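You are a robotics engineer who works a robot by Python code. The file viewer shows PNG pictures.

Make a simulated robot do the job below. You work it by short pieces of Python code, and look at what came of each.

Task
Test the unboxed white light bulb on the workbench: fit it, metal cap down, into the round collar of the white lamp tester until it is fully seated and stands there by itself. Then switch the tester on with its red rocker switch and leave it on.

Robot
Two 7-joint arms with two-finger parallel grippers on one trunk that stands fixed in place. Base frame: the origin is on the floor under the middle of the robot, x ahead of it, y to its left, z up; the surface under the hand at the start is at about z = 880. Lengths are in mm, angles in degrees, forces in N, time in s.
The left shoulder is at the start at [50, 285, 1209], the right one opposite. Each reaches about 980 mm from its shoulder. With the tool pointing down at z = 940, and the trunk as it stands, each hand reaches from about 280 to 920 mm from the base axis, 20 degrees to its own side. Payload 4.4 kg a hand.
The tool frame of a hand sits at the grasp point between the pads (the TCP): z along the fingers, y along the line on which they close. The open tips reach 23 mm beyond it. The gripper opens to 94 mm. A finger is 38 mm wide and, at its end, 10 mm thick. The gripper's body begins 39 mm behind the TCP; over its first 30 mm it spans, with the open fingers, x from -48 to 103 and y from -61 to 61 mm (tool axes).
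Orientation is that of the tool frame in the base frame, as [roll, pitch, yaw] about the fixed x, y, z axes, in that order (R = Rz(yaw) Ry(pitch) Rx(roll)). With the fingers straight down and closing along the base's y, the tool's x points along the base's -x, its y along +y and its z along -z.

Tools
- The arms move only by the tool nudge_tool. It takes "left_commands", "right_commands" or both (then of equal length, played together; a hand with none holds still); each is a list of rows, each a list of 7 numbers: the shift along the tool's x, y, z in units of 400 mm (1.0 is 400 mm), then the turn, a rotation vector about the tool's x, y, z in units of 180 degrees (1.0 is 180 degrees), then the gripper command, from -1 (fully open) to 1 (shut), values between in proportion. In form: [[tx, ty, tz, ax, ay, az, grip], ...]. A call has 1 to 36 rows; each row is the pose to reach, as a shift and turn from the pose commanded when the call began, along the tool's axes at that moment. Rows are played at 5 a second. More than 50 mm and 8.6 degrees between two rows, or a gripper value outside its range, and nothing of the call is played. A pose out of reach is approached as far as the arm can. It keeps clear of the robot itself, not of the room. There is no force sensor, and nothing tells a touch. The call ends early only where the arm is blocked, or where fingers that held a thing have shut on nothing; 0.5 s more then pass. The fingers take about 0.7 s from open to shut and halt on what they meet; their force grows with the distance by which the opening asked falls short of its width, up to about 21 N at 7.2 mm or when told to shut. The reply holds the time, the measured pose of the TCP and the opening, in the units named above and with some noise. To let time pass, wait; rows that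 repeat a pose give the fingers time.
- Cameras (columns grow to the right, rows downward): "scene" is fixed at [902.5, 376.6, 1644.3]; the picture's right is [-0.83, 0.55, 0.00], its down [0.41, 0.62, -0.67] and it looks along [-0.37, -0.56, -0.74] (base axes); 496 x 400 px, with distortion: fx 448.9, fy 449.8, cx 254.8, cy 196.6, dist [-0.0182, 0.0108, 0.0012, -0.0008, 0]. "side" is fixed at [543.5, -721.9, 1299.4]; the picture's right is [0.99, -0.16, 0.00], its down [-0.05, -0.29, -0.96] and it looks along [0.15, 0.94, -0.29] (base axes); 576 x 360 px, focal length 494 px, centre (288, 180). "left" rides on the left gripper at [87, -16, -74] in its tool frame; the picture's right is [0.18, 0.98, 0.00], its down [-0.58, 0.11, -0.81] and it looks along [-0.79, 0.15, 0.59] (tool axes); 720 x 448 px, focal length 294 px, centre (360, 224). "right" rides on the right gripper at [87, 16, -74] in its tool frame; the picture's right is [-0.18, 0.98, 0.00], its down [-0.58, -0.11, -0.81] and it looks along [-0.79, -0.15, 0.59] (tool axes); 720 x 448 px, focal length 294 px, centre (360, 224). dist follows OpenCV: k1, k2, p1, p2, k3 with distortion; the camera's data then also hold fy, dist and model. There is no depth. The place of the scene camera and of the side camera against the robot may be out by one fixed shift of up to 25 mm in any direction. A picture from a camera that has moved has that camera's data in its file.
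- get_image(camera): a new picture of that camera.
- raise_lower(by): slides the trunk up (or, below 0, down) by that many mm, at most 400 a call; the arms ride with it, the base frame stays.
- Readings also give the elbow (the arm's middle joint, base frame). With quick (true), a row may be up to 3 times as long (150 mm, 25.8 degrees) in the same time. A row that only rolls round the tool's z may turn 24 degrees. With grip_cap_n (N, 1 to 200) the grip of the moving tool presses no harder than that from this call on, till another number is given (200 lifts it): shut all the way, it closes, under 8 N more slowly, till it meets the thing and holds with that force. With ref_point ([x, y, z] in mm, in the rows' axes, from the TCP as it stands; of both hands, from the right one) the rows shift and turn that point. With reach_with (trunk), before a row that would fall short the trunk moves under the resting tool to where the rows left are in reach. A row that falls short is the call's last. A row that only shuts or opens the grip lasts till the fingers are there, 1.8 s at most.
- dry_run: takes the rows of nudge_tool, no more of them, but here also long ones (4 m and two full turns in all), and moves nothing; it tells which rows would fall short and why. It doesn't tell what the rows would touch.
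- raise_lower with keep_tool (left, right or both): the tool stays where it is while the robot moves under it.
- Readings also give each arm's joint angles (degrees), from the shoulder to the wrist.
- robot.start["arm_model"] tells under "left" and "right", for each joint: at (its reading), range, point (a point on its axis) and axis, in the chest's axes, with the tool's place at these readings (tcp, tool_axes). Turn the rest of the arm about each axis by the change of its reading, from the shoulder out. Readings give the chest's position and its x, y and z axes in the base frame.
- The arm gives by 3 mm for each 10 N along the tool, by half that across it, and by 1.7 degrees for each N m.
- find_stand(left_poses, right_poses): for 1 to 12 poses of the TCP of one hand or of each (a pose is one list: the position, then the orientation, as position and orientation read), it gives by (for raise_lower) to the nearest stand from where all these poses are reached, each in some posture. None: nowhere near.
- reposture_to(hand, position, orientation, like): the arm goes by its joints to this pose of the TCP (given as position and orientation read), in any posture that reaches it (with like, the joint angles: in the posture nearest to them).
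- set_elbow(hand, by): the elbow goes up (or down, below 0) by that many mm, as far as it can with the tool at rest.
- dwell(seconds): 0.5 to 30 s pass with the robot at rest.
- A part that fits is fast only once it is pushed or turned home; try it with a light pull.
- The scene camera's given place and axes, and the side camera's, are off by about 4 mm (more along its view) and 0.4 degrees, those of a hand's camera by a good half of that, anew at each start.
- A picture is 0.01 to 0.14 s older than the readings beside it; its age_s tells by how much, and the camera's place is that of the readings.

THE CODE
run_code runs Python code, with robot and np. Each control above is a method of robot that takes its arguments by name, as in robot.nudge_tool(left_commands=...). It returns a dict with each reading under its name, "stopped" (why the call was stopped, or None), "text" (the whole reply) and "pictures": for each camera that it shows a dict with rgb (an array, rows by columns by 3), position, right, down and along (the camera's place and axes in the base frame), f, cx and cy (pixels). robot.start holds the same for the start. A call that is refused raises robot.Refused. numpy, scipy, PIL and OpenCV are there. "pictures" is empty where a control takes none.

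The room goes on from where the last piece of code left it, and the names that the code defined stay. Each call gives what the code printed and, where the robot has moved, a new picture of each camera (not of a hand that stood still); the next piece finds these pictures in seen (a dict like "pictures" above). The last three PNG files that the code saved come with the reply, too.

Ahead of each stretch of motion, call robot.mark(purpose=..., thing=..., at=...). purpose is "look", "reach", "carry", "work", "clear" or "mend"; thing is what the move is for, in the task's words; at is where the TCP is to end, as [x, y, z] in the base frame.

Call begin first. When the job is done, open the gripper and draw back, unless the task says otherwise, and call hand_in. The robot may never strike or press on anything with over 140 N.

Request:
begin()

```text
The code runs in /workdir/runs/start0.
clock: 0.0
left_position: [568.0, 159.1, 1251.4]
left_orientation: [-180.0, -0.1, 180.0]
left_grip_width: 94.0
left_joint angles: [110.3, 34.5, -88.5, 97.5, -71.5, 100.5, -115.0]
left_elbow: [386.7, 504.0, 1331.7]
right_position: [533.9, -251.1, 1247.3]
right_orientation: [180.0, -0.1, 180.0]
right_grip_width: 94.0
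right_joint angles: [95.4, 45.4, -68.0, 106.2, -78.3, 113.5, -116.0]
right_elbow: [357.6, -568.9, 1247.6]
trunk travel left (down, up): [-289.0, 275.0]
chest position: [-0.4, 0.1, 1210.1]
chest axes: [[1.0, 0.0, 0.0], [0.0, 1.0, 0.0], [0.0, 0.0, 1.0]]
at 0 s; pictures: scene, right, left, side
```

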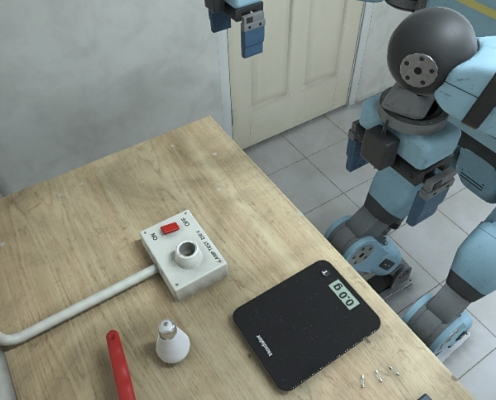

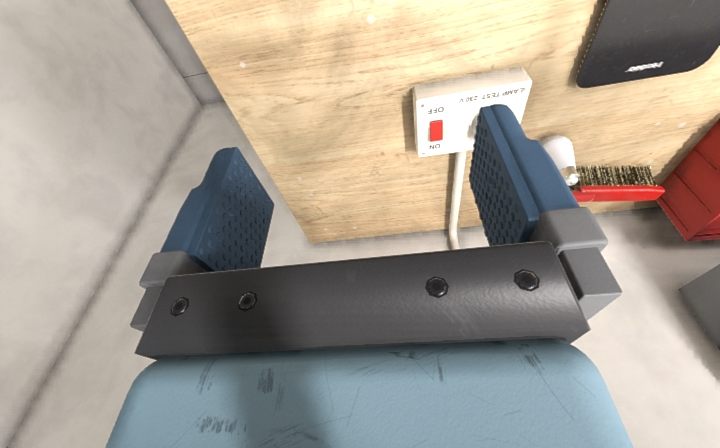

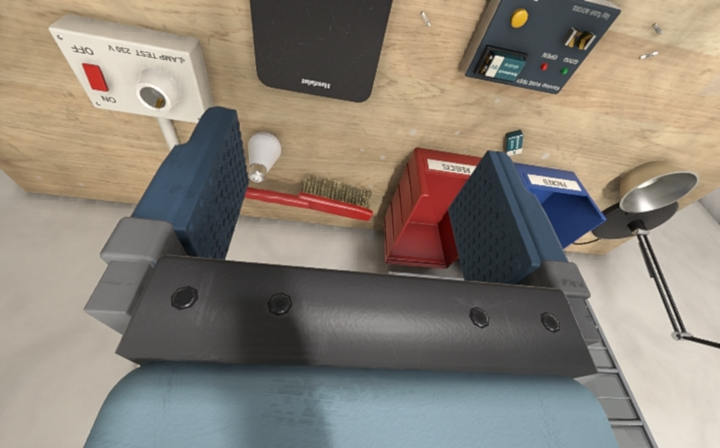

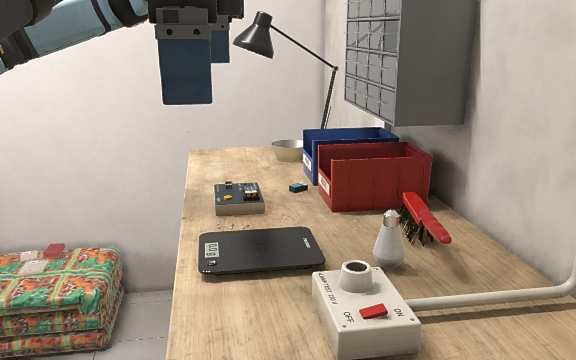

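```python
from PIL import Image
import cv2, json
S=robot.start
print(S.keys())
print(S['arm_model'])
P=S['pictures']
for k,v in P.items():
    print(k,{a:(b if a!='rgb' else b.shape) for a,b in v.items()})
def crop(p,x0,y0,x1,y1,s,name,grid=True):
    im=p['rgb'][y0:y1,x0:x1]
    im=cv2.resize(im,None,fx=s,fy=s,interpolation=cv2.INTER_CUBIC)
    im=np.ascontiguousarray(im)
    if grid:
        for x in range((x0//10+1)*10,x1,10):
            X=int((x-x0+.5)*s); cv2.line(im,(X,0),(X,8),(255,255,0),1); cv2.putText(im,str(x),(X-12,20),0,0.35,(0,0,255),1)
        for y in range((y0//10+1)*10,y1,10):
            Y=int((y-y0+.5)*s); cv2.line(im,(0,Y),(8,Y),(255,255,0),1); cv2.putText(im,str(y),(10,Y+4),0,0.35,(0,0,255),1)
    Image.fromarray(im).save(name)
crop(P['scene'],95,195,255,385,6,'a.png')
crop(P['side'],300,185,470,360,6,'b.png')
crop(P['left'],40,0,330,230,4,'c.png')
```

```text
dict_keys(['stopped', 'text', 'clock', 'left_position', 'left_orientation', 'left_grip_width', 'left_joint angles', 'left_elbow', 'right_position', 'right_orientation', 'right_grip_width', 'right_joint angles', 'right_elbow', 'trunk travel left (down, up)', 'chest position', 'chest axes', 'pictures', 'arm_model'])
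{'left': {'at': [110.31, 34.46, -88.46, 97.52, -71.45, 100.49, -114.98], 'range': [[-66.0, 170.0], [-23.0, 147.0], [-147.0, 147.0], [2.0, 144.0], [-164.0, 164.0], [-115.0, 115.0], [-172.0, 172.0]], 'point': [[50.0, 209.4, 0.0], [50.0, 285.0, 0.0], [147.4, 356.3, 36.1], [385.2, 506.2, 124.7], [455.1, 401.1, 154.2], [568.1, 158.7, 203.8], [568.1, 158.7, 148.8]], 'axis': [[0.0, -1.0, 0.0], [-0.3472, 0.0, 0.9378], [-0.7733, -0.5658, -0.2863], [0.3613, -0.0221, -0.9322], [-0.4155, 0.8912, -0.1822], [0.9063, 0.4225, 0.0], [-0.0001, 0.0001, 1.0]], 'slides': [False, False, False, False, False, False, False], 'tcp': [568.1, 158.7, 41.8], 'tool_axes': [[-1.0, -0.0002, -0.0001], [-0.0002, 1.0, -0.0001], [0.0001, -0.0001, -1.0]]}, 'right': {'at': [95.41, 45.41, -68.04, 106.23, -78.33, 113.49, -115.96], 'range': [[-66.0, 170.0], [-23.0, 147.0], [-147.0, 147.0], [2.0, 144.0], [-164.0, 164.0], [-115.0, 115.0], [-172.0, 172.0]], 'point': [[50.0, -209.4, 0.0], [50.0, -285.0, 0.0], [138.1, -374.7, 8.3], [356.0, -571.1, 36.5], [424.4, -475.6, 91.2], [533.7, -251.4, 199.7], [533.7, -251.4, 144.7]], 'axis': [[0.0, -1.0, 0.0], [0.0943, 0.0, -0.9955], [0.6989, -0.7121, 0.0662], [-0.3526, -0.2625, 0.8982], [0.402, 0.8242, 0.3987], [-0.8989, 0.4382, 0.0005], [-0.0003, 0.0004, -1.0]], 'slides': [False, False, False, False, False, False, False], 'tcp': [533.7, -251.3, 37.7], 'tool_axes': [[-1.0, 0.0005, 0.0003], [0.0005, 1.0, 0.0004], [-0.0003, 0.0004, -1.0]]}}
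scene {'position': array([ 902.5,  376.6, 1644.3]), 'right': array([-0.8341,  0.5516,  0.    ]), 'down': array([ 0.4103,  0.6206, -0.6682]), 'along': array([-0.3686, -0.5574, -0.744 ]), 'f': 448.9, 'cx': 254.8, 'cy': 196.6, 'fy': 449.8, 'dist': array([-0.0182,  0.0108,  0.0012, -0.0008,  0.    ]), 'model': 'radial', 'age_s': 0.017, 'rgb': (400, 496, 3)}
right {'position': array([ 444.8, -232.9, 1320.8]), 'right': array([ 1.860e-01,  9.825e-01, -9.000e-04]), 'down': array([ 0.5809, -0.1091,  0.8066]), 'along': array([ 0.7925, -0.1506, -0.5911]), 'f': 294.1, 'cx': 360.0, 'cy': 224.0, 'age_s': 0.042, 'rgb': (448, 720, 3)}
left {'position': array([ 480.5,  142.1, 1324.4]), 'right': array([-0.1836,  0.983 , -0.001 ]), 'down': array([0.5821, 0.1095, 0.8056]), 'along': array([ 0.792 ,  0.1473, -0.5924]), 'f': 294.1, 'cx': 360.0, 'cy': 224.0, 'age_s': 0.032, 'rgb': (448, 720, 3)}
side {'position': array([ 543.5, -721.9, 1299.4]), 'right': array([ 0.987 , -0.1605,  0.    ]), 'down': array([-0.0469, -0.2882, -0.9564]), 'along': array([ 0.1535,  0.944 , -0.292 ]), 'f': 494.5, 'cx': 288.0, 'cy': 180.0, 'age_s': 0.031, 'rgb': (360, 576, 3)}
at 0 s; pictures: a.png, b.png, c.png
```

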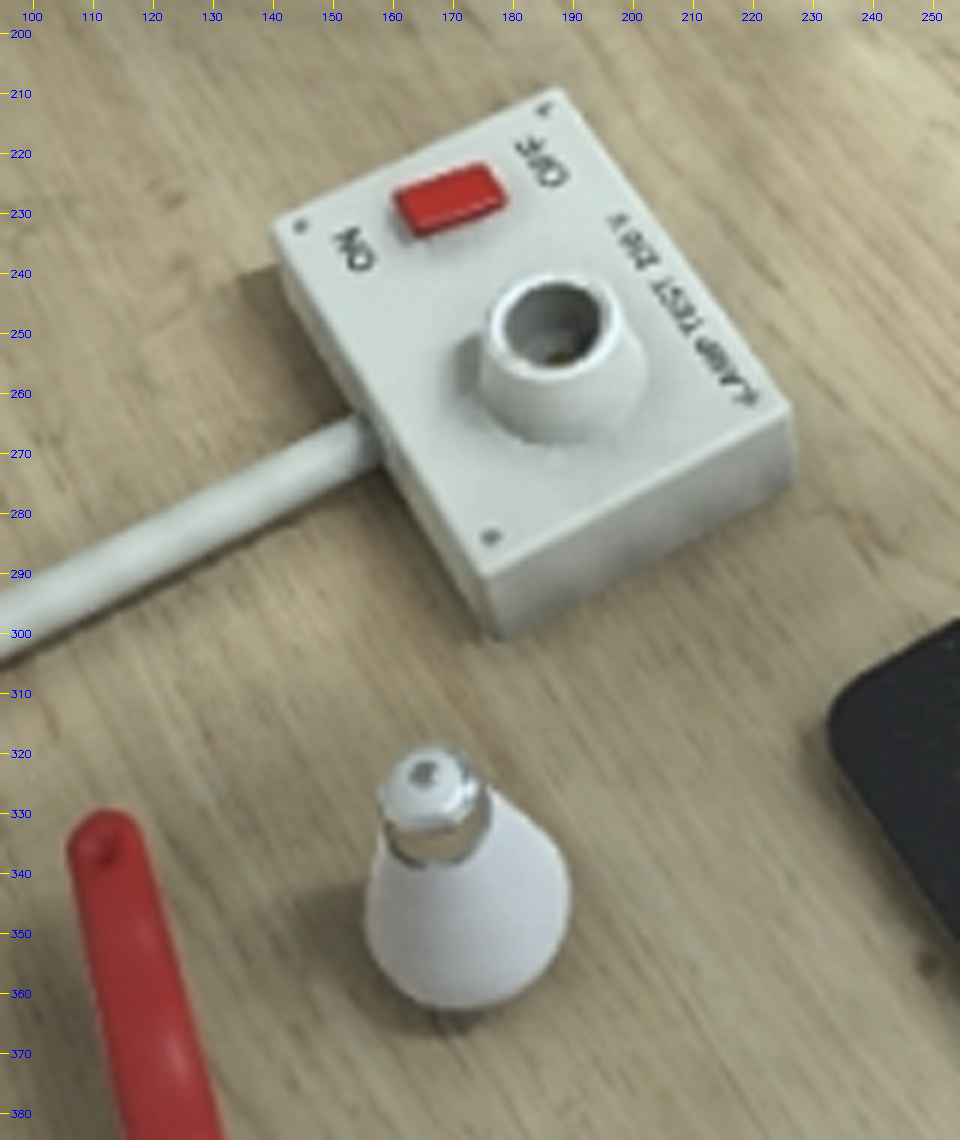

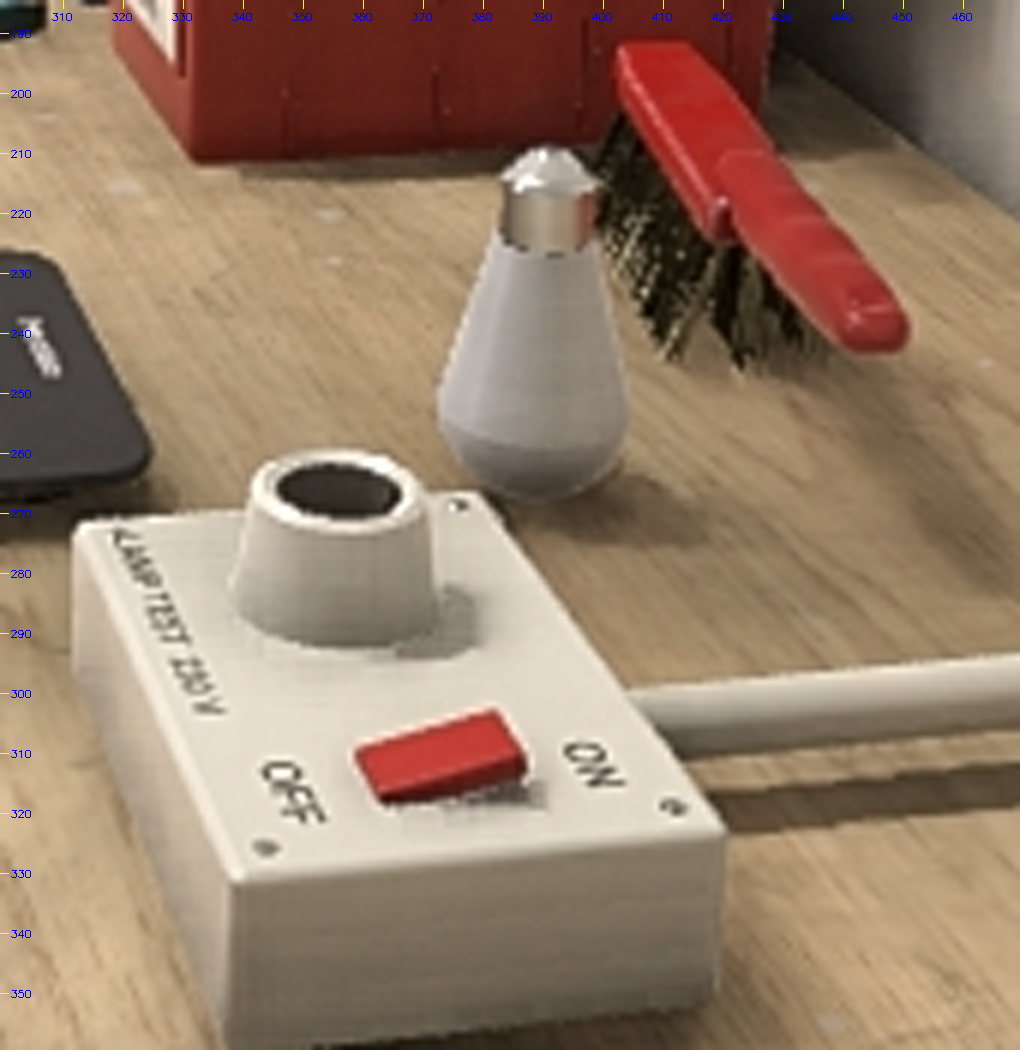

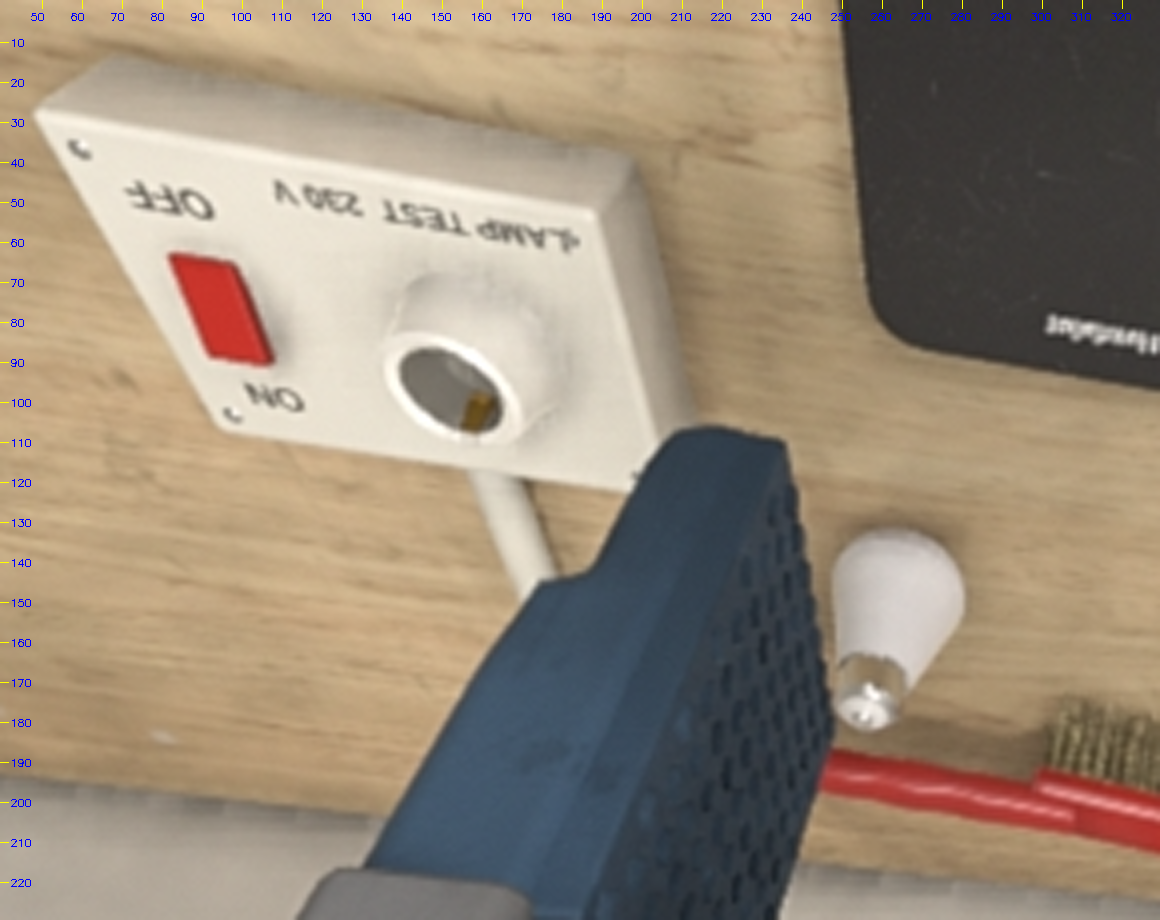

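```python
crop(P['right'],400,55,680,225,4,'a.png')
crop(P['right'],525,125,605,205,12,'b.png')
crop(P['left'],230,120,310,200,12,'c.png')
```

```text
at 0 s; pictures: a.png, b.png, c.png
```

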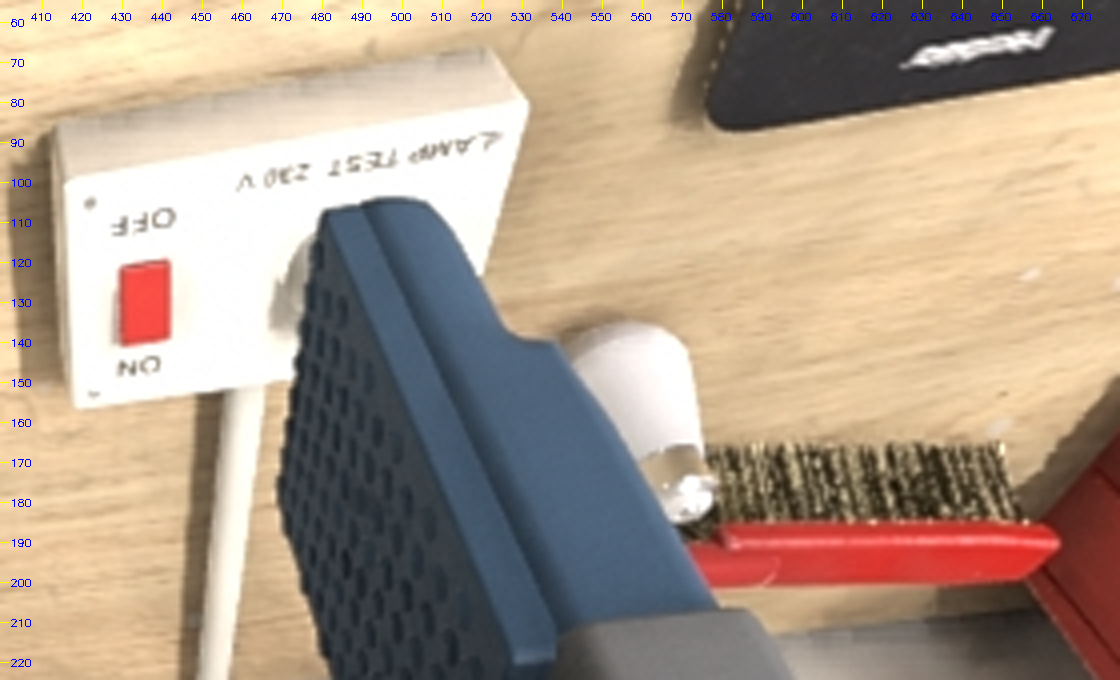

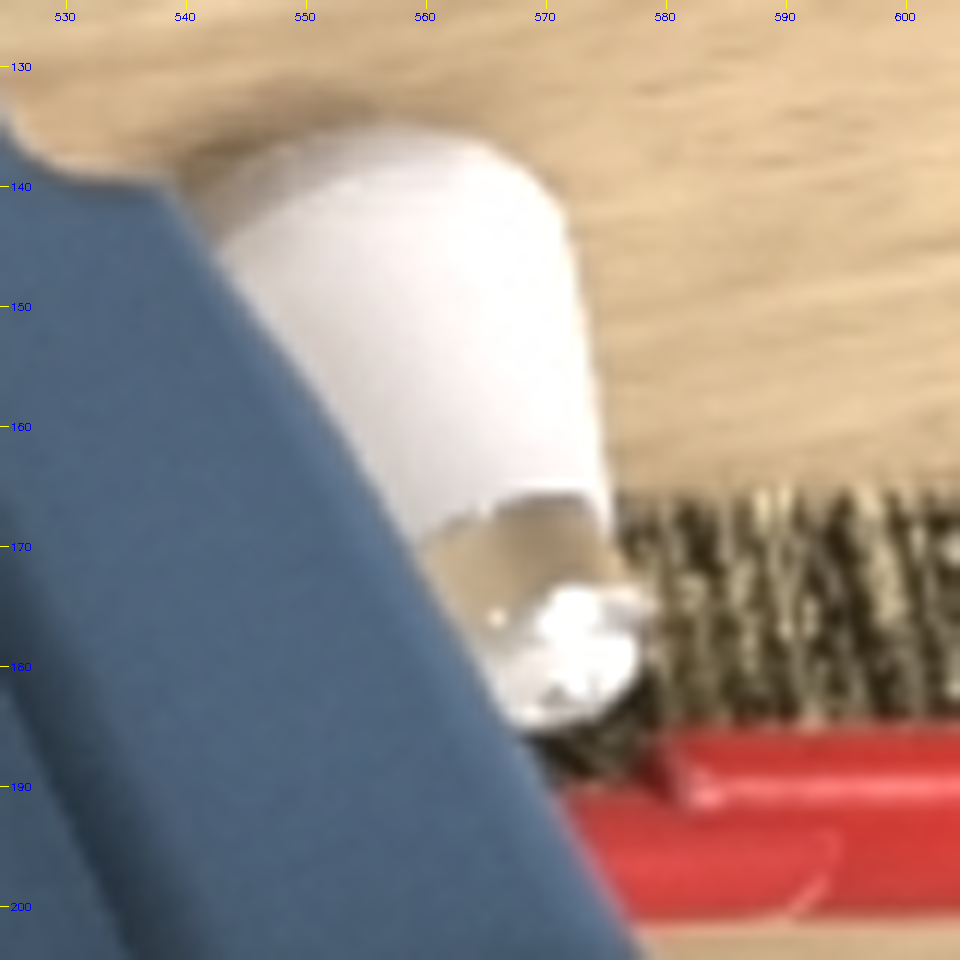

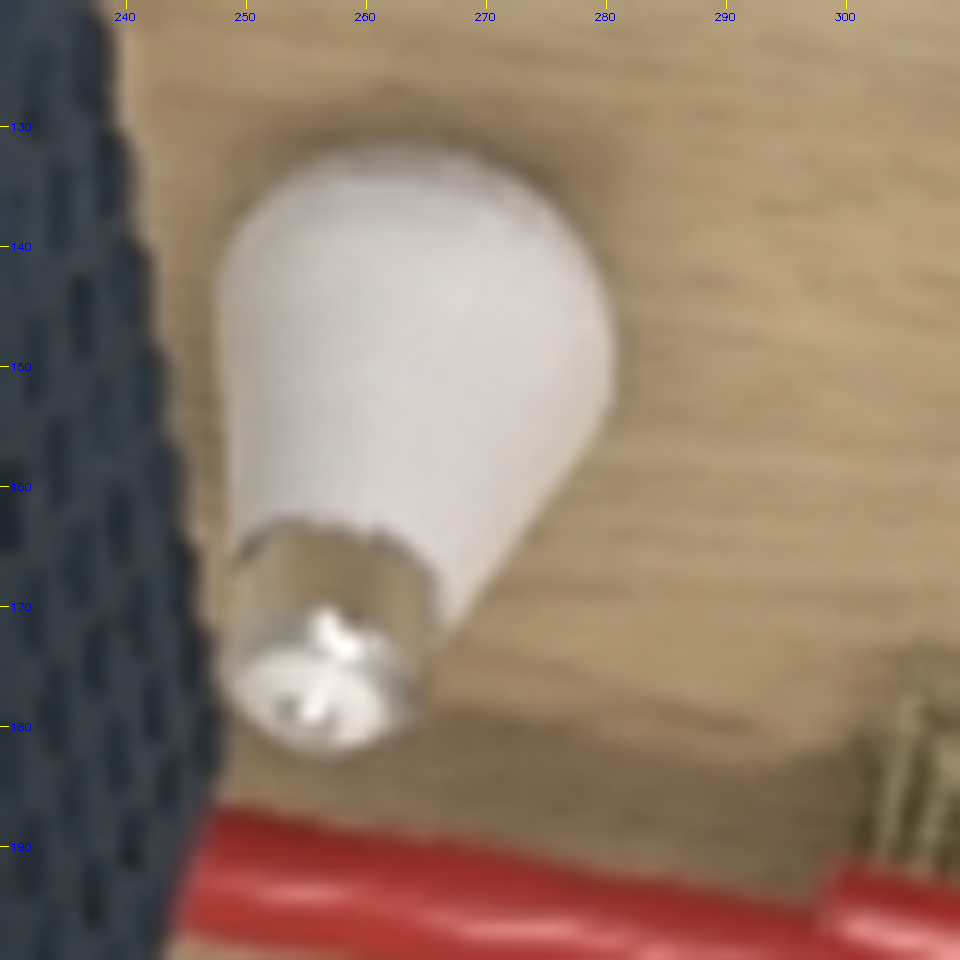

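```python
from scipy.optimize import least_squares
from scipy.spatial.transform import Rotation as Rot, Slerp
np.set_printoptions(precision=2,suppress=True,linewidth=160)
def cam(p,dp=np.zeros(3),dr=np.zeros(3)):
    R=np.array([p['right'],p['down'],p['along']],float).T
    u,s,vt=np.linalg.svd(R);R=u@vt
    R=Rot.from_rotvec(np.radians(dr)).as_matrix()@R
    return dict(o=np.array(p['position'],float)+dp,R=R,f=p['f'],fy=p.get('fy',p['f']),cx=p['cx'],cy=p['cy'],dist=p.get('dist'),rgb=p['rgb'])
def proj(c,X):
    q=(np.atleast_2d(X)-c['o'])@c['R']; x=q[:,0]/q[:,2]; y=q[:,1]/q[:,2]
    if c['dist'] is not None:
        k1,k2,p1,p2,k3=c['dist']; r=x*x+y*y; g=1+k1*r+k2*r*r+k3*r**3
        x,y=x*g+2*p1*x*y+p2*(r+2*x*x), y*g+p1*(r+2*y*y)+2*p2*x*y
    return np.squeeze(np.stack([c['cx']+c['f']*x,c['cy']+c['fy']*y],1))
def ray(c,uv):
    if c['dist'] is not None:
        K=np.array([[c['f'],0,c['cx']],[0,c['fy'],c['cy']],[0,0,1]])
        x,y=cv2.undistortPoints(np.array([[uv]],float),K,np.array(c['dist']))[0,0]
    else: x,y=(uv[0]-c['cx'])/c['f'],(uv[1]-c['cy'])/c['fy']
    d=c['R']@np.array([x,y,1]);return d/np.linalg.norm(d)
def onz(c,uv,z):
    d=ray(c,uv);return c['o']+d*(z-c['o'][2])/d[2]
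sc=lambda x,y:(x/6+95,y/6+195); si=lambda x,y:(x/6+300,y/6+185); le=lambda x,y:(x/4+40,y/4); ri=lambda x,y:(x/4+400,y/4+55)
obs={'A':dict(scene=sc(560,88),side=si(232,880),left=le(35,113),right=ri(65,182)),
'B':dict(scene=sc(790,407),side=si(75,523),left=le(595,212),right=ri(528,100)),
'C':dict(scene=sc(487,577),side=si(476,492)),
'D':dict(scene=sc(270,225),side=si(725,828),left=le(220,430),right=ri(76,408)),
'a':dict(scene=sc(544,109),side=si(265,848),left=le(79,150),right=ri(90,203)),
'd':dict(scene=sc(300,225),side=si(673,806),left=le(232,414),right=ri(94,394)),
'c':dict(scene=sc(490,538),side=si(458,504)),
's1':dict(scene=sc(487,163),side=si(380,800),left=le(170,254),right=ri(120,265)),
's2':dict(scene=sc(508,200),side=si(355,750),left=le(235,262),right=ri(170,260)),
's3':dict(scene=sc(415,228),side=si(497,709),left=le(268,364),right=ri(170,338)),
's4':dict(scene=sc(393,192),side=si(526,760),left=le(210,358),right=ri(121,346)),
'col':dict(scene=sc(552,324),side=si(338,490),left=le(452,389)),
'tip':dict(scene=sc(424,772),side=si(548,152),left=(315/12+230,705/12+120),right=(575/12+525,680/12+125)),
'globe':dict(scene=sc(468,908),side=si(534,408),left=(415/12+230,330/12+120)),
'Cb':dict(scene=sc(500,640)),
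}
obs.pop('Cb')
names=list(obs);cn=['scene','side','left','right']
def unpack(x):
    sh=x[:3]
    cs={k:cam(P[k],x[3+6*i:6+6*i]+(sh if i<2 else 0),x[6+6*i:9+6*i]) for i,k in enumerate(cn)}
    return cs,x[27:].reshape(-1,3)
def res(x):
    cs,X=unpack(x);r=list(x[:3]/14)
    for i in range(4):
        s=1 if i<2 else .55
        r+=list(x[3+6*i:6+6*i]/(3*s))+list(x[6+6*i:9+6*i]/(.3*s))
    for n,p in zip(names,X):
        for k,uv in obs[n].items(): r+=list((proj(cs[k],p)-uv)/.5)
    return np.array(r)
x0=np.r_[np.zeros(27),np.tile([700,-50,920],len(names))]
sol=least_squares(res,x0);C0,X=unpack(sol.x)
print(sol.cost,sol.x[:3],sol.x[3:27].reshape(4,6))
for n,p in zip(names,X):print(n,p,{k:np.round(proj(C0[k],p)-uv,1).tolist() for k,uv in obs[n].items()})
F0=dict(zip(names,X))
for z in (870,875,880,885): print(z,onz(C0['scene'],sc(500,640),z),onz(C0['scene'],sc(795,483),z),onz(C0['side'],si(715,998),z))
```

```text
16.305734460207788 [  3.6   11.27 -14.79] [[-0.29 -0.92  0.17 -0.43 -0.12  0.32]
 [ 0.45  1.44 -0.85 -0.35  0.12 -0.03]
 [ 0.47  0.96  0.16  0.16 -0.04  0.08]
 [-0.52 -1.12  0.05  0.02  0.05 -0.15]]
A [ 694.16 -198.62  922.74] {'scene': [-0.5, -0.1], 'side': [0.2, -0.1], 'left': [0.1, -0.5], 'right': [0.2, 0.1]}
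B [694.14 -41.2  921.93] {'scene': [0.0, 0.3], 'side': [-0.1, 0.1], 'left': [-0.2, -0.1], 'right': [0.2, 0.2]}
C [801.02 -40.26 921.43] {'scene': [-0.5, 0.1], 'side': [-0.4, 0.0]}
D [ 801.21 -198.55  923.39] {'scene': [-0.1, -0.5], 'side': [-0.0, -0.0], 'left': [0.4, -0.1], 'right': [-0.2, -0.1]}
a [ 702.93 -190.85  924.34] {'scene': [0.1, 0.1], 'side': [-0.1, -0.2], 'left': [0.1, -0.0], 'right': [-0.3, -0.0]}
d [ 793.02 -190.69  924.57] {'scene': [0.2, -0.1], 'side': [0.1, -0.1], 'left': [-0.0, 0.3], 'right': [-0.1, -0.4]}
c [793.57 -50.   923.59] {'scene': [0.1, -0.0], 'side': [0.1, 0.0]}
s1 [ 731.27 -179.59  925.59] {'scene': [-0.5, 0.2], 'side': [-0.1, -0.1], 'left': [0.0, -0.4], 'right': [0.1, 0.2]}
s2 [ 731.49 -160.82  925.74] {'scene': [0.1, 0.2], 'side': [-0.1, 0.1], 'left': [-0.2, 0.5], 'right': [0.1, -0.3]}
s3 [ 763.22 -161.47  933.14] {'scene': [0.4, -0.0], 'side': [-0.2, 0.2], 'left': [0.0, 0.5], 'right': [-0.2, 0.1]}
s4 [ 763.73 -180.14  932.48] {'scene': [-0.2, 0.0], 'side': [0.2, -0.2], 'left': [-0.0, -0.3], 'right': [0.1, -0.2]}
col [747.91 -90.34 951.65] {'scene': [0.2, -0.2], 'side': [-0.0, 0.2], 'left': [0.0, 0.2]}
tip [848.13  40.57 982.77] {'scene': [0.6, 0.3], 'side': [0.1, 0.3], 'left': [-0.4, 0.2], 'right': [0.1, 0.3]}
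globe [848.96  40.39 903.38] {'scene': [-0.1, -0.4], 'side': [0.2, 0.0], 'left': [0.4, -0.1]}
870 [799.21 -48.41 870.  ] [692.14 -46.75 870.  ] [ 809.41 -184.68  870.  ]
875 [799.91 -45.54 875.  ] [693.55 -43.89 875.  ] [ 806.24 -191.02  875.  ]
880 [800.61 -42.68 880.  ] [694.95 -41.04 880.  ] [ 803.08 -197.36  880.  ]
885 [801.31 -39.81 885.  ] [696.36 -38.18 885.  ] [ 799.92 -203.7   885.  ]
at 0 s; pictures: none, as the robot has not moved
```

```python
ims={k:[P[k]['rgb'].astype(float)] for k in cn}
for i in range(5):
    for k in cn: ims[k].append(robot.get_image(camera=k)['pictures'][k]['rgb'].astype(float))
for k in cn: C0[k]['rgb']=np.mean(ims[k],0).round().astype(np.uint8)
crop(C0['side'],355,200,425,275,14,'a.png')
crop(C0['scene'],140,305,205,372,14,'b.png')
crop(C0['side'],180,0,576,360,3,'c.png',False)
```

```text
at 0 s; pictures: a.png, b.png, c.png
```

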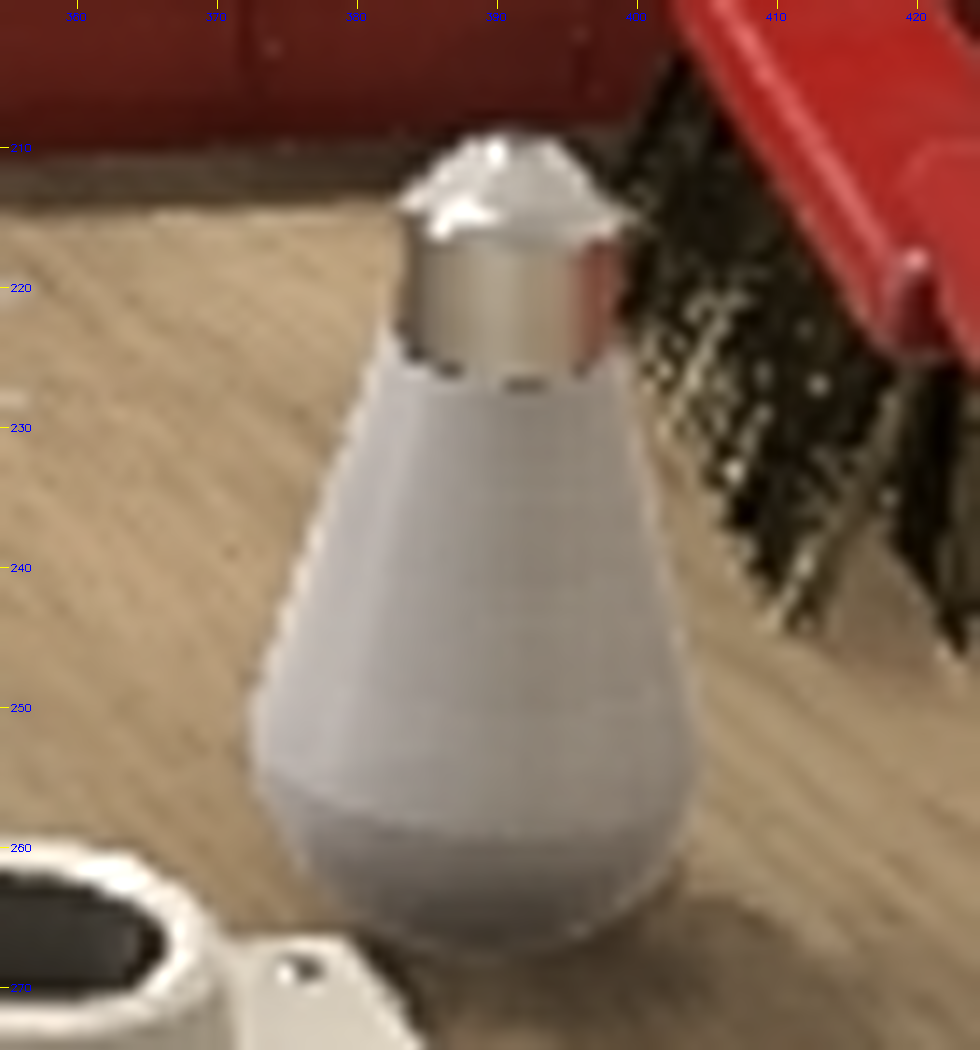

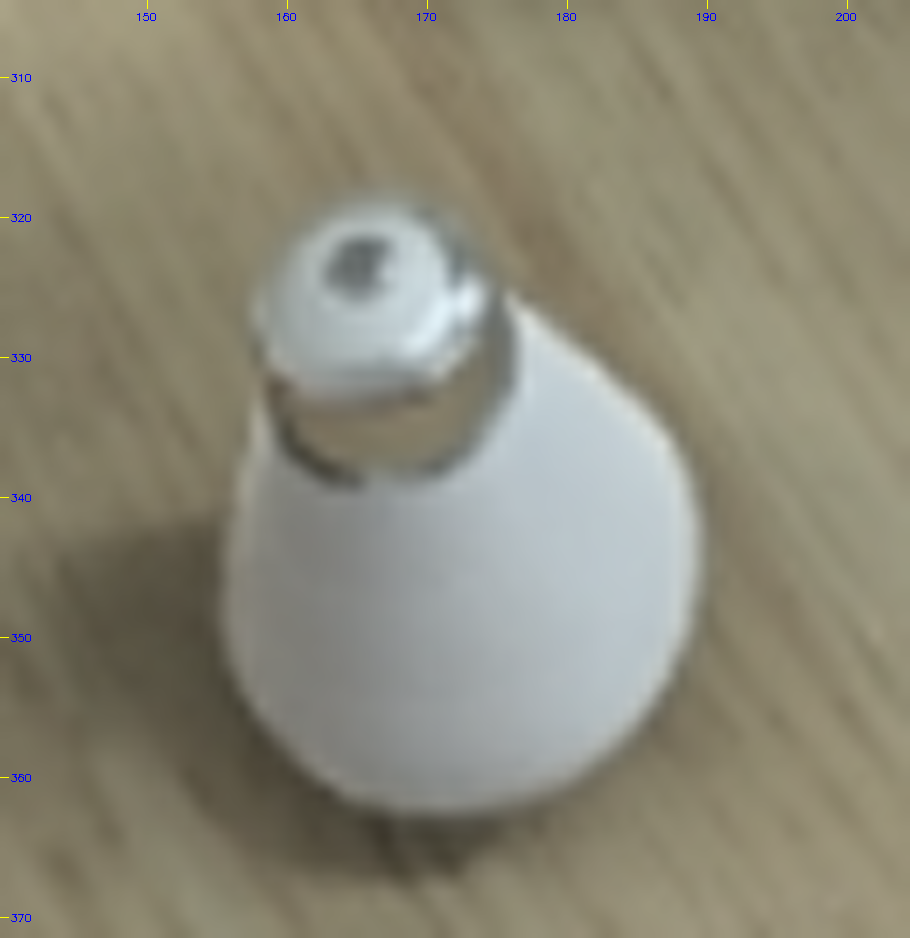

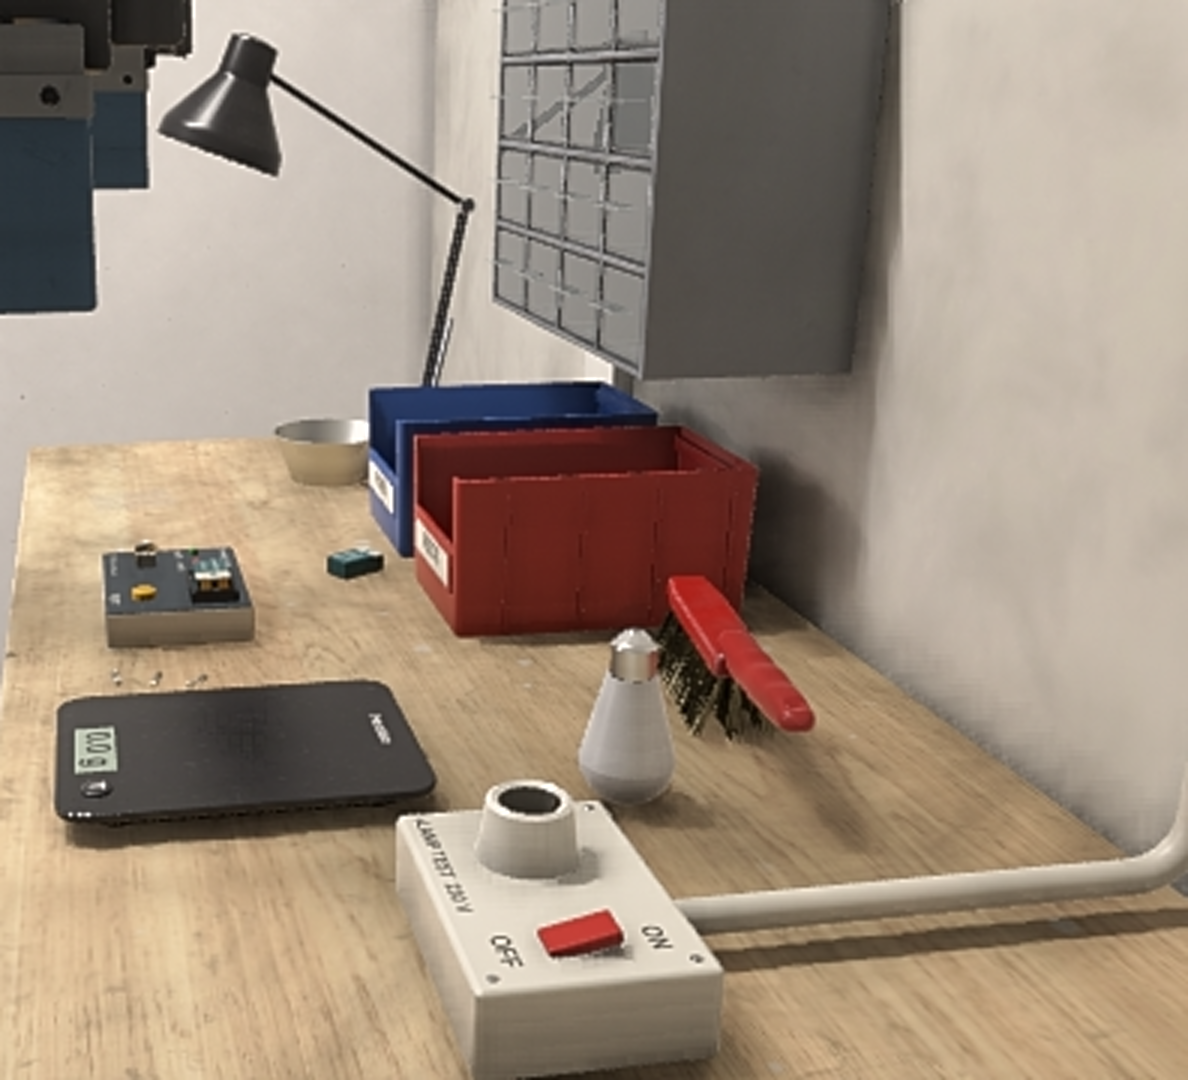

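```python
def axis_dist(c,uv,p,a=np.array([0,0,1.])):
    d=ray(c,uv); n=np.cross(d,a); n/=np.linalg.norm(n)
    t=np.linalg.lstsq(np.c_[d,-a],p-c['o'],rcond=None)[0]
    return round(float((c['o']-p)@n),1), round(float(t[1]),1)
pb=np.array([848.4,40.5,0])
for x,y in [(400,205),(628,218),(396,320),(622,335),(380,330),(630,350),(320,530),(668,550),(252,710),(700,745),(262,790),(690,815),(310,880),(640,890),(470,138),(550,140)]:
    print((x,y),axis_dist(C0['side'],(x/14+355,y/14+200),pb))
def tri(lst):
    A=np.zeros((3,3));b=np.zeros(3)
    for c,uv in lst:
        d=ray(c,uv);M=np.eye(3)-np.outer(d,d);A+=M;b+=M@c['o']
    X=np.linalg.solve(A,b);return X,[np.round(proj(c,X)-uv,1).tolist() for c,uv in lst]
s3=lambda x,y:(x/3+180,y/3)
print('brush handle end',tri([(C0['side'],s3(795,712)),(C0['scene'],sc(105,850))]))
print('brush far end',tri([(C0['side'],s3(688,578)),(C0['left'],(372,216)),(C0['right'],(662,194))]))
print('bin front bottom',onz(C0['side'],s3(458,635),882),'back',onz(C0['side'],s3(745,622),882))
print('bin top',tri([(C0['side'],s3(457,480)),(C0['left'],(421,181))]))
print('cab',tri([(C0['side'],s3(641,378)),(C0['right'],(681,290))]))
for uv in [(233,316),(283,391),(381,323),(325,260)]: print('scale',onz(C0['scene'],uv,900))
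for uv in [(209,116),(0,197),(470,400)]: print('table',onz(C0['scene'],uv,882))
print('wall',onz(C0['side'],s3(1000,760),882))
print('cable',tri([(C0['side'],si(630,720)),(C0['scene'],sc(365,440))]))
pc=np.array([747.9,-90.3,0])
for x,y in [(275,490),(402,492),(250,490),(426,492),(230,600),(440,605)]: print(axis_dist(C0['side'],si(x,y),pc))
crop(C0['scene'],190,0,496,260,4,'a.png',False)
crop(C0['side'],0,0,300,130,4,'b.png',False)
```

```text
(400, 205) (-13.1, 974.4)
(628, 218) (14.2, 975.0)
(396, 320) (-12.7, 959.2)
(622, 335) (14.4, 959.7)
(380, 330) (-14.6, 957.8)
(630, 350) (15.5, 957.8)
(320, 530) (-20.4, 930.5)
(668, 550) (21.8, 931.9)
(252, 710) (-27.5, 905.4)
(700, 745) (27.4, 906.3)
(262, 790) (-25.7, 894.5)
(690, 815) (26.8, 896.7)
(310, 880) (-19.2, 882.5)
(640, 890) (21.4, 885.6)
(470, 138) (-5.2, 983.7)
(550, 140) (4.3, 984.2)
brush handle end (array([926.53,  -5.5 , 947.79]), [[0.2, -0.0], [0.2, -0.0]])
brush far end (array([975.26, 263.38, 932.61]), [[-0.3, 0.2], [-0.0, 0.8], [-0.4, -0.5]])
bin front bottom [815.22 306.86 882.  ] back [1040.33  297.7   882.  ]
bin top (array([802.95, 302.23, 997.59]), [[-3.3, 3.1], [-1.0, 6.1]])
cab (array([ 876.43,  111.95, 1137.62]), [[4.0, -13.3], [-9.4, -17.9]])
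scale [735.19  47.43 900.  ]
scale [736.13 200.96 900.  ]
scale [525.87 201.36 900.  ]
scale [524.2   44.66 900.  ]
table [ 481.37 -496.27  882.  ]
table [1020.57 -501.18  882.  ]
table [490.6  372.32 882.  ]
wall [1091.37   43.9   882.  ]
cable (array([ 810.3 , -119.86,  900.77]), [[-2.1, -0.0], [-1.6, 0.2]])
(-15.0, 951.0)
(15.2, 952.8)
(-20.9, 950.7)
(20.9, 953.4)
(-24.9, 920.8)
(25.6, 923.6)
at 0 s; pictures: a.png, b.png
```

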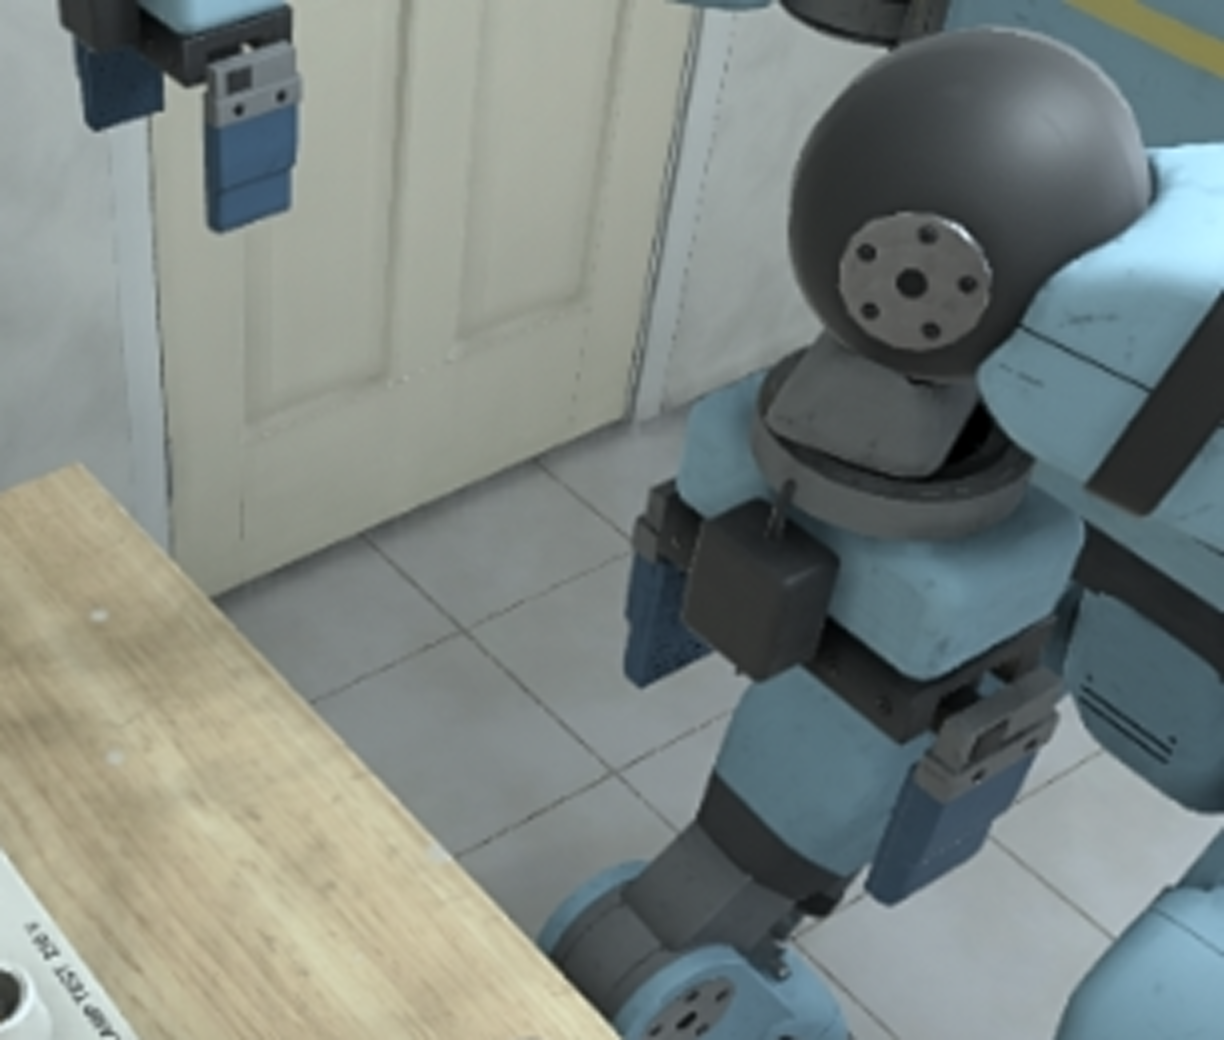

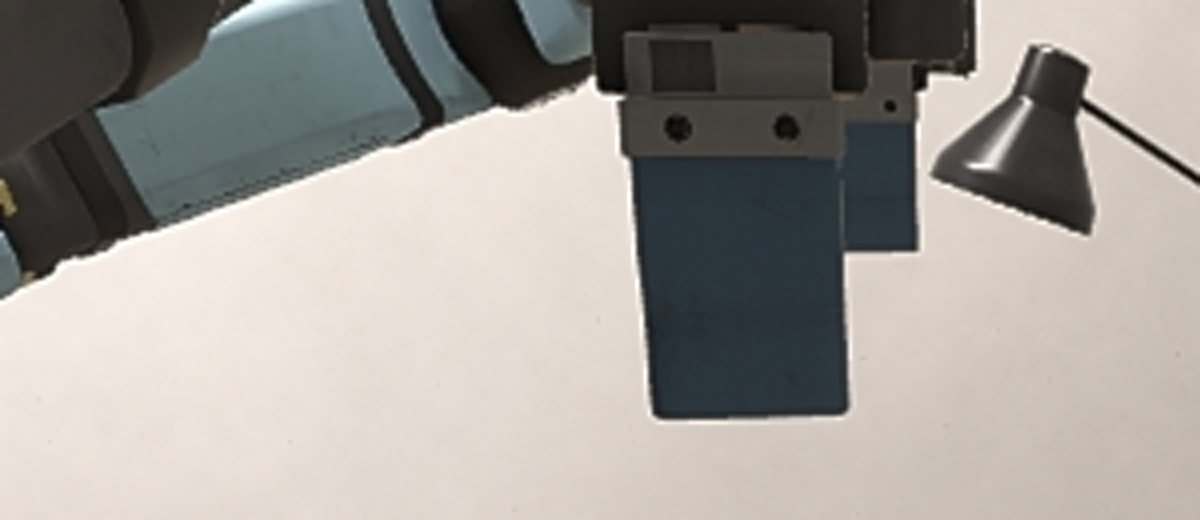

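```python
def RR(rpy): return Rot.from_euler('xyz',rpy,degrees=True)
Rx=lambda a:Rot.from_euler('x',a,degrees=True);Ry=lambda a:Rot.from_euler('y',a,degrees=True);Rz=lambda a:Rot.from_euler('z',a,degrees=True)
DOWN=RR([180,0,180])
last=S
def meas(h,r=None):
    r=r or last; return np.array(r[h+'_position'],float),RR(r[h+'_orientation'])
cmd={'left':(np.array([568.1,158.9,1251.6]),DOWN),'right':(np.array([533.8,-251.2,1247.5]),DOWN)}
grip={'left':-1.,'right':-1.}
G=lambda w:1-2*w/94
def row(h,p,R,g):
    p0,R0=cmd[h]
    return list(map(float,np.r_[R0.inv().apply(p-p0)/400,(R0.inv()*R).as_rotvec()/np.pi,g]))
RLp=Ry(-30)*DOWN
print(RLp.as_matrix())
pg=np.array([841.4,40.5,984.5]); pre=pg-RLp.apply([0,0,55])
RLh=Rx(-90)*RLp; RRh=Rx(90)*DOWN
print(RLh.as_matrix(),RRh.as_matrix())
L=[(pre,RLp),(pg,RLp),(pg+[-10,0,60],RLp),(np.array([715,50,1110.]),RLh),(np.array([715,50,1110.]),RLh),(np.array([660,150,1110.]),RLh),(np.array([600,220,1150.]),RLh),(np.array([600,220,1150.]),RLh),(np.array([600,220,1150.]),RLh)]
Rr=[cmd['right'],cmd['right'],cmd['right'],(np.array([722,-100,1110.]),RRh),(np.array([722,-30,1110.]),RRh),(np.array([722,-30,1110.]),RRh),(np.array([748,-90,1060.]),DOWN),(np.array([748,-90,1005.]),DOWN),(np.array([760,-175,950.]),DOWN)]
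d=robot.dry_run(left_commands=[row('left',p,R,-1) for p,R in L],right_commands=[row('right',p,R,-1) for p,R in Rr])
print(d)
```

```text
[[-0.87  0.    0.5 ]
 [ 0.    1.    0.  ]
 [-0.5   0.   -0.87]]
[[-0.87  0.    0.5 ]
 [-0.5   0.   -0.87]
 [-0.   -1.   -0.  ]] [[-1.  0.  0.]
 [ 0.  0.  1.]
 [ 0.  1. -0.]]
{'stopped': None, 'text': 'every row is in reach', 'every row is in reach': '', 'pictures': {}}
at 0 s; pictures: scene, side
```

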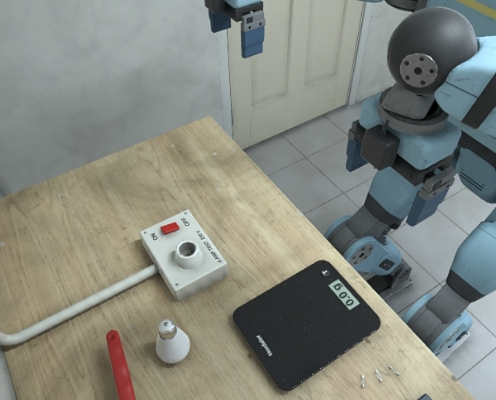

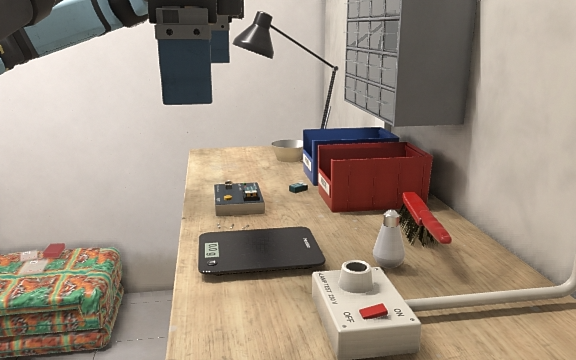

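```python
def ease(n):
    t=np.arange(1,n+1)/n; return t*t*(3-2*t)
def bez(pts,s):
    pts=[np.array(p,float) for p in pts]
    while len(pts)>1: pts=[a*(1-s)+b*s for a,b in zip(pts[:-1],pts[1:])]
    return pts[0]
def path(h,pts,R1,n,g=None,rs=(0,1)):
    p0,R0=cmd[h]; g0=grip[h]; g=g0 if g is None else g
    rv=(R0.inv()*R1).as_rotvec(); out=[]
    for i,s in enumerate(ease(n)):
        t=np.clip(((i+1)/n-rs[0])/(rs[1]-rs[0]),0,1); t=t*t*(3-2*t)
        out.append((bez([p0]+list(pts),s),R0*Rot.from_rotvec(rv*t),g0+(g-g0)*s))
    return out
def show(r):
    print('stopped',r['stopped'],'clock',r['clock'],'chest',r['chest position'])
    for h in ('left','right'):
        p,R=meas(h,r)
        print(h,p,r[h+'_orientation'],'w',r[h+'_grip_width'],'err',p-cmd[h][0],np.degrees((R*cmd[h][1].inv()).as_rotvec()),r[h+'_joint angles'],r[h+'_elbow'])
def play(left=None,right=None,dry=False,**kw):
    global last
    a={h+'_commands':[row(h,*w) for w in W] for h,W in (('left',left),('right',right)) if W}
    if dry: return robot.dry_run(**a)['text']
    r=robot.nudge_tool(**a,**kw); last=r
    for h,W in (('left',left),('right',right)):
        if W:
            cmd[h]=W[-1][:2] if r['stopped'] is None else meas(h,r); grip[h]=W[-1][2]
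    show(r)
    if r['stopped']: print(r['text'])
    return r
robot.mark(purpose='reach',thing='white light bulb',at=pg.tolist())
r=play(left=path('left',[pre-RLp.apply([0,0,70]),pre],RLp,15,G(62)))
print(r['text'])
```

```text
stopped None clock 3.5 chest [0.4, -0.8, 1211.0]
left [ 816.1   40.2 1031.2] [179.9, 30.0, 180.0] w 61.9 err [ 2.2  -0.3  -0.93] [ 0.09 -0.    0.05] [92.5, 9.2, -101.0, 60.6, -108.1, 64.4, -121.7] [465.4, 334.2, 1223.1]
right [ 533.9 -251.2 1247.3] [180.0, -0.1, 180.0] w 94.0 err [ 0.1  0.  -0.2] [ 0.   0.1 -0. ] [95.4, 45.4, -68.1, 106.3, -78.4, 113.4, -116.0] [357.6, -568.9, 1247.6]
clock: 3.5
left_position: [816.1, 40.2, 1031.2]
left_orientation: [179.9, 30.0, 180.0]
left_grip_width: 61.9
left_joint angles: [92.5, 9.2, -101.0, 60.6, -108.1, 64.4, -121.7]
left_elbow: [465.4, 334.2, 1223.1]
right_position: [533.9, -251.2, 1247.3]
right_orientation: [180.0, -0.1, 180.0]
right_grip_width: 94.0
right_joint angles: [95.4, 45.4, -68.1, 106.3, -78.4, 113.4, -116.0]
right_elbow: [357.6, -568.9, 1247.6]
left joints allow a turn about the tool's z of: [50.0, -320.0]
trunk travel left (down, up): [-289.0, 275.0]
chest position: [0.4, -0.8, 1211.0]
chest axes: [[1.0, 0.0, 0.0], [0.0, 1.0, 0.0], [0.0, 0.0, 1.0]]
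at 4 s; pictures: scene, left, side
```

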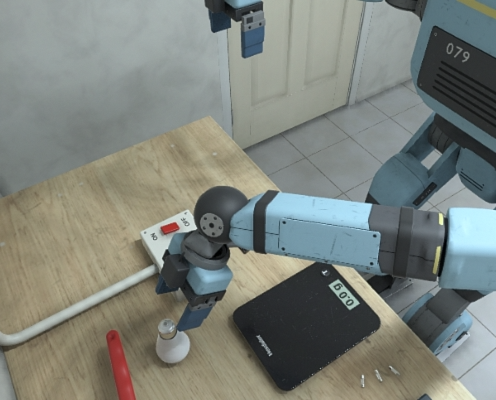

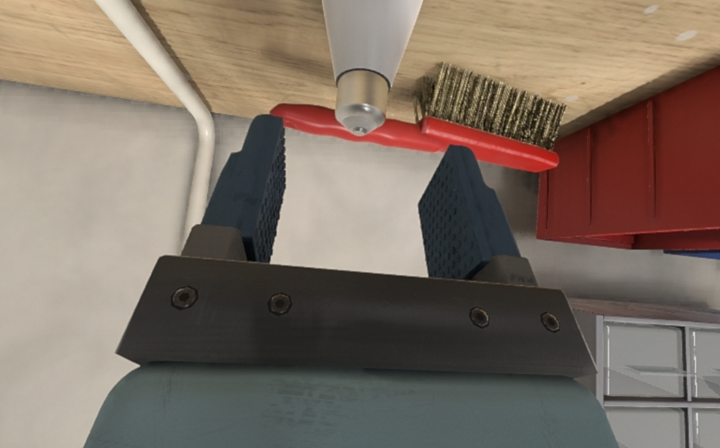

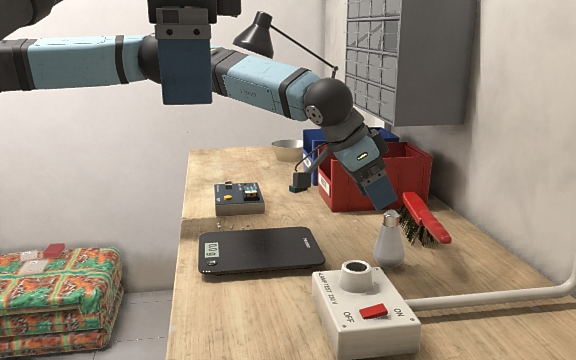

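```python
def snap(k,n=4):
    global last
    rs=[robot.get_image(camera=k) for i in range(n)]
    ps=[r['pictures'][k] for r in rs]
    p=dict(ps[-1])
    for a in ('position','right','down','along'): p[a]=np.mean([q[a] for q in ps],0)
    p['rgb']=np.mean([q['rgb'] for q in ps],0).round().astype(np.uint8)
    c=dict(C0[k],rgb=p['rgb']) if k in('scene','side') else cam(p)
    c['raw']=p
    if 'left_position' in rs[-1]:
        last=rs[-1]
        for h in('left','right'): c[h]=(np.mean([r[h+'_position'] for r in rs],0),Rot.concatenate([RR(r[h+'_orientation']) for r in rs]).mean(),np.mean([r[h+'_grip_width'] for r in rs]))
    return c
def circ(c,a,r):
    a=np.array(a,float);a/=np.linalg.norm(a);u=np.cross(a,[1,.1,0]);u/=np.linalg.norm(u);v=np.cross(a,u)
    t=np.linspace(0,2*np.pi,49)[:,None];return np.array(c)+r*(u*np.cos(t)+v*np.sin(t))
prof=[(0,4),(9,13.5),(25,13.5),(26,15),(81,27.5)]
def bulb(tip,g): return [circ(np.array(tip)+np.array(g)*d,g,r) for d,r in prof]
def pads(p,R,w): return [p+R.apply([[19,s*w/2,-20],[19,s*w/2,23],[-19,s*w/2,23],[-19,s*w/2,-20]]) for s in(-1,1)]
def over(c,curves,x0,y0,x1,y1,s,name):
    im=np.ascontiguousarray(cv2.resize(c['rgb'][y0:y1,x0:x1],None,fx=s,fy=s,interpolation=cv2.INTER_CUBIC))
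    for cu in curves:
        uv=(proj(c,cu)-[x0,y0])*s-.5
        cv2.polylines(im,[np.round(uv*16).astype(np.int32)],False,(0,255,0),1,cv2.LINE_AA,4)
    Image.fromarray(im).save(name)
L1=snap('left');S1=snap('side');N1=snap('scene')
print(L1.get('left'),L1['o'])
lp=L1.get('left') or (*meas('left'),62)
print(lp[1].inv().apply(L1['o']-lp[0]))
cur=bulb([848.4,40.5,984],[0,0,-1])+pads(*lp)
over(L1,cur,230,0,510,230,4,'a.png');over(S1,cur,340,160,430,275,9,'b.png');over(N1,cur,140,255,230,375,9,'c.png')
```

```text
None [ 701.8   22.5 1049.1]
[ 90.04 -17.57 -72.68]
at 4 s; pictures: a.png, b.png, c.png
```

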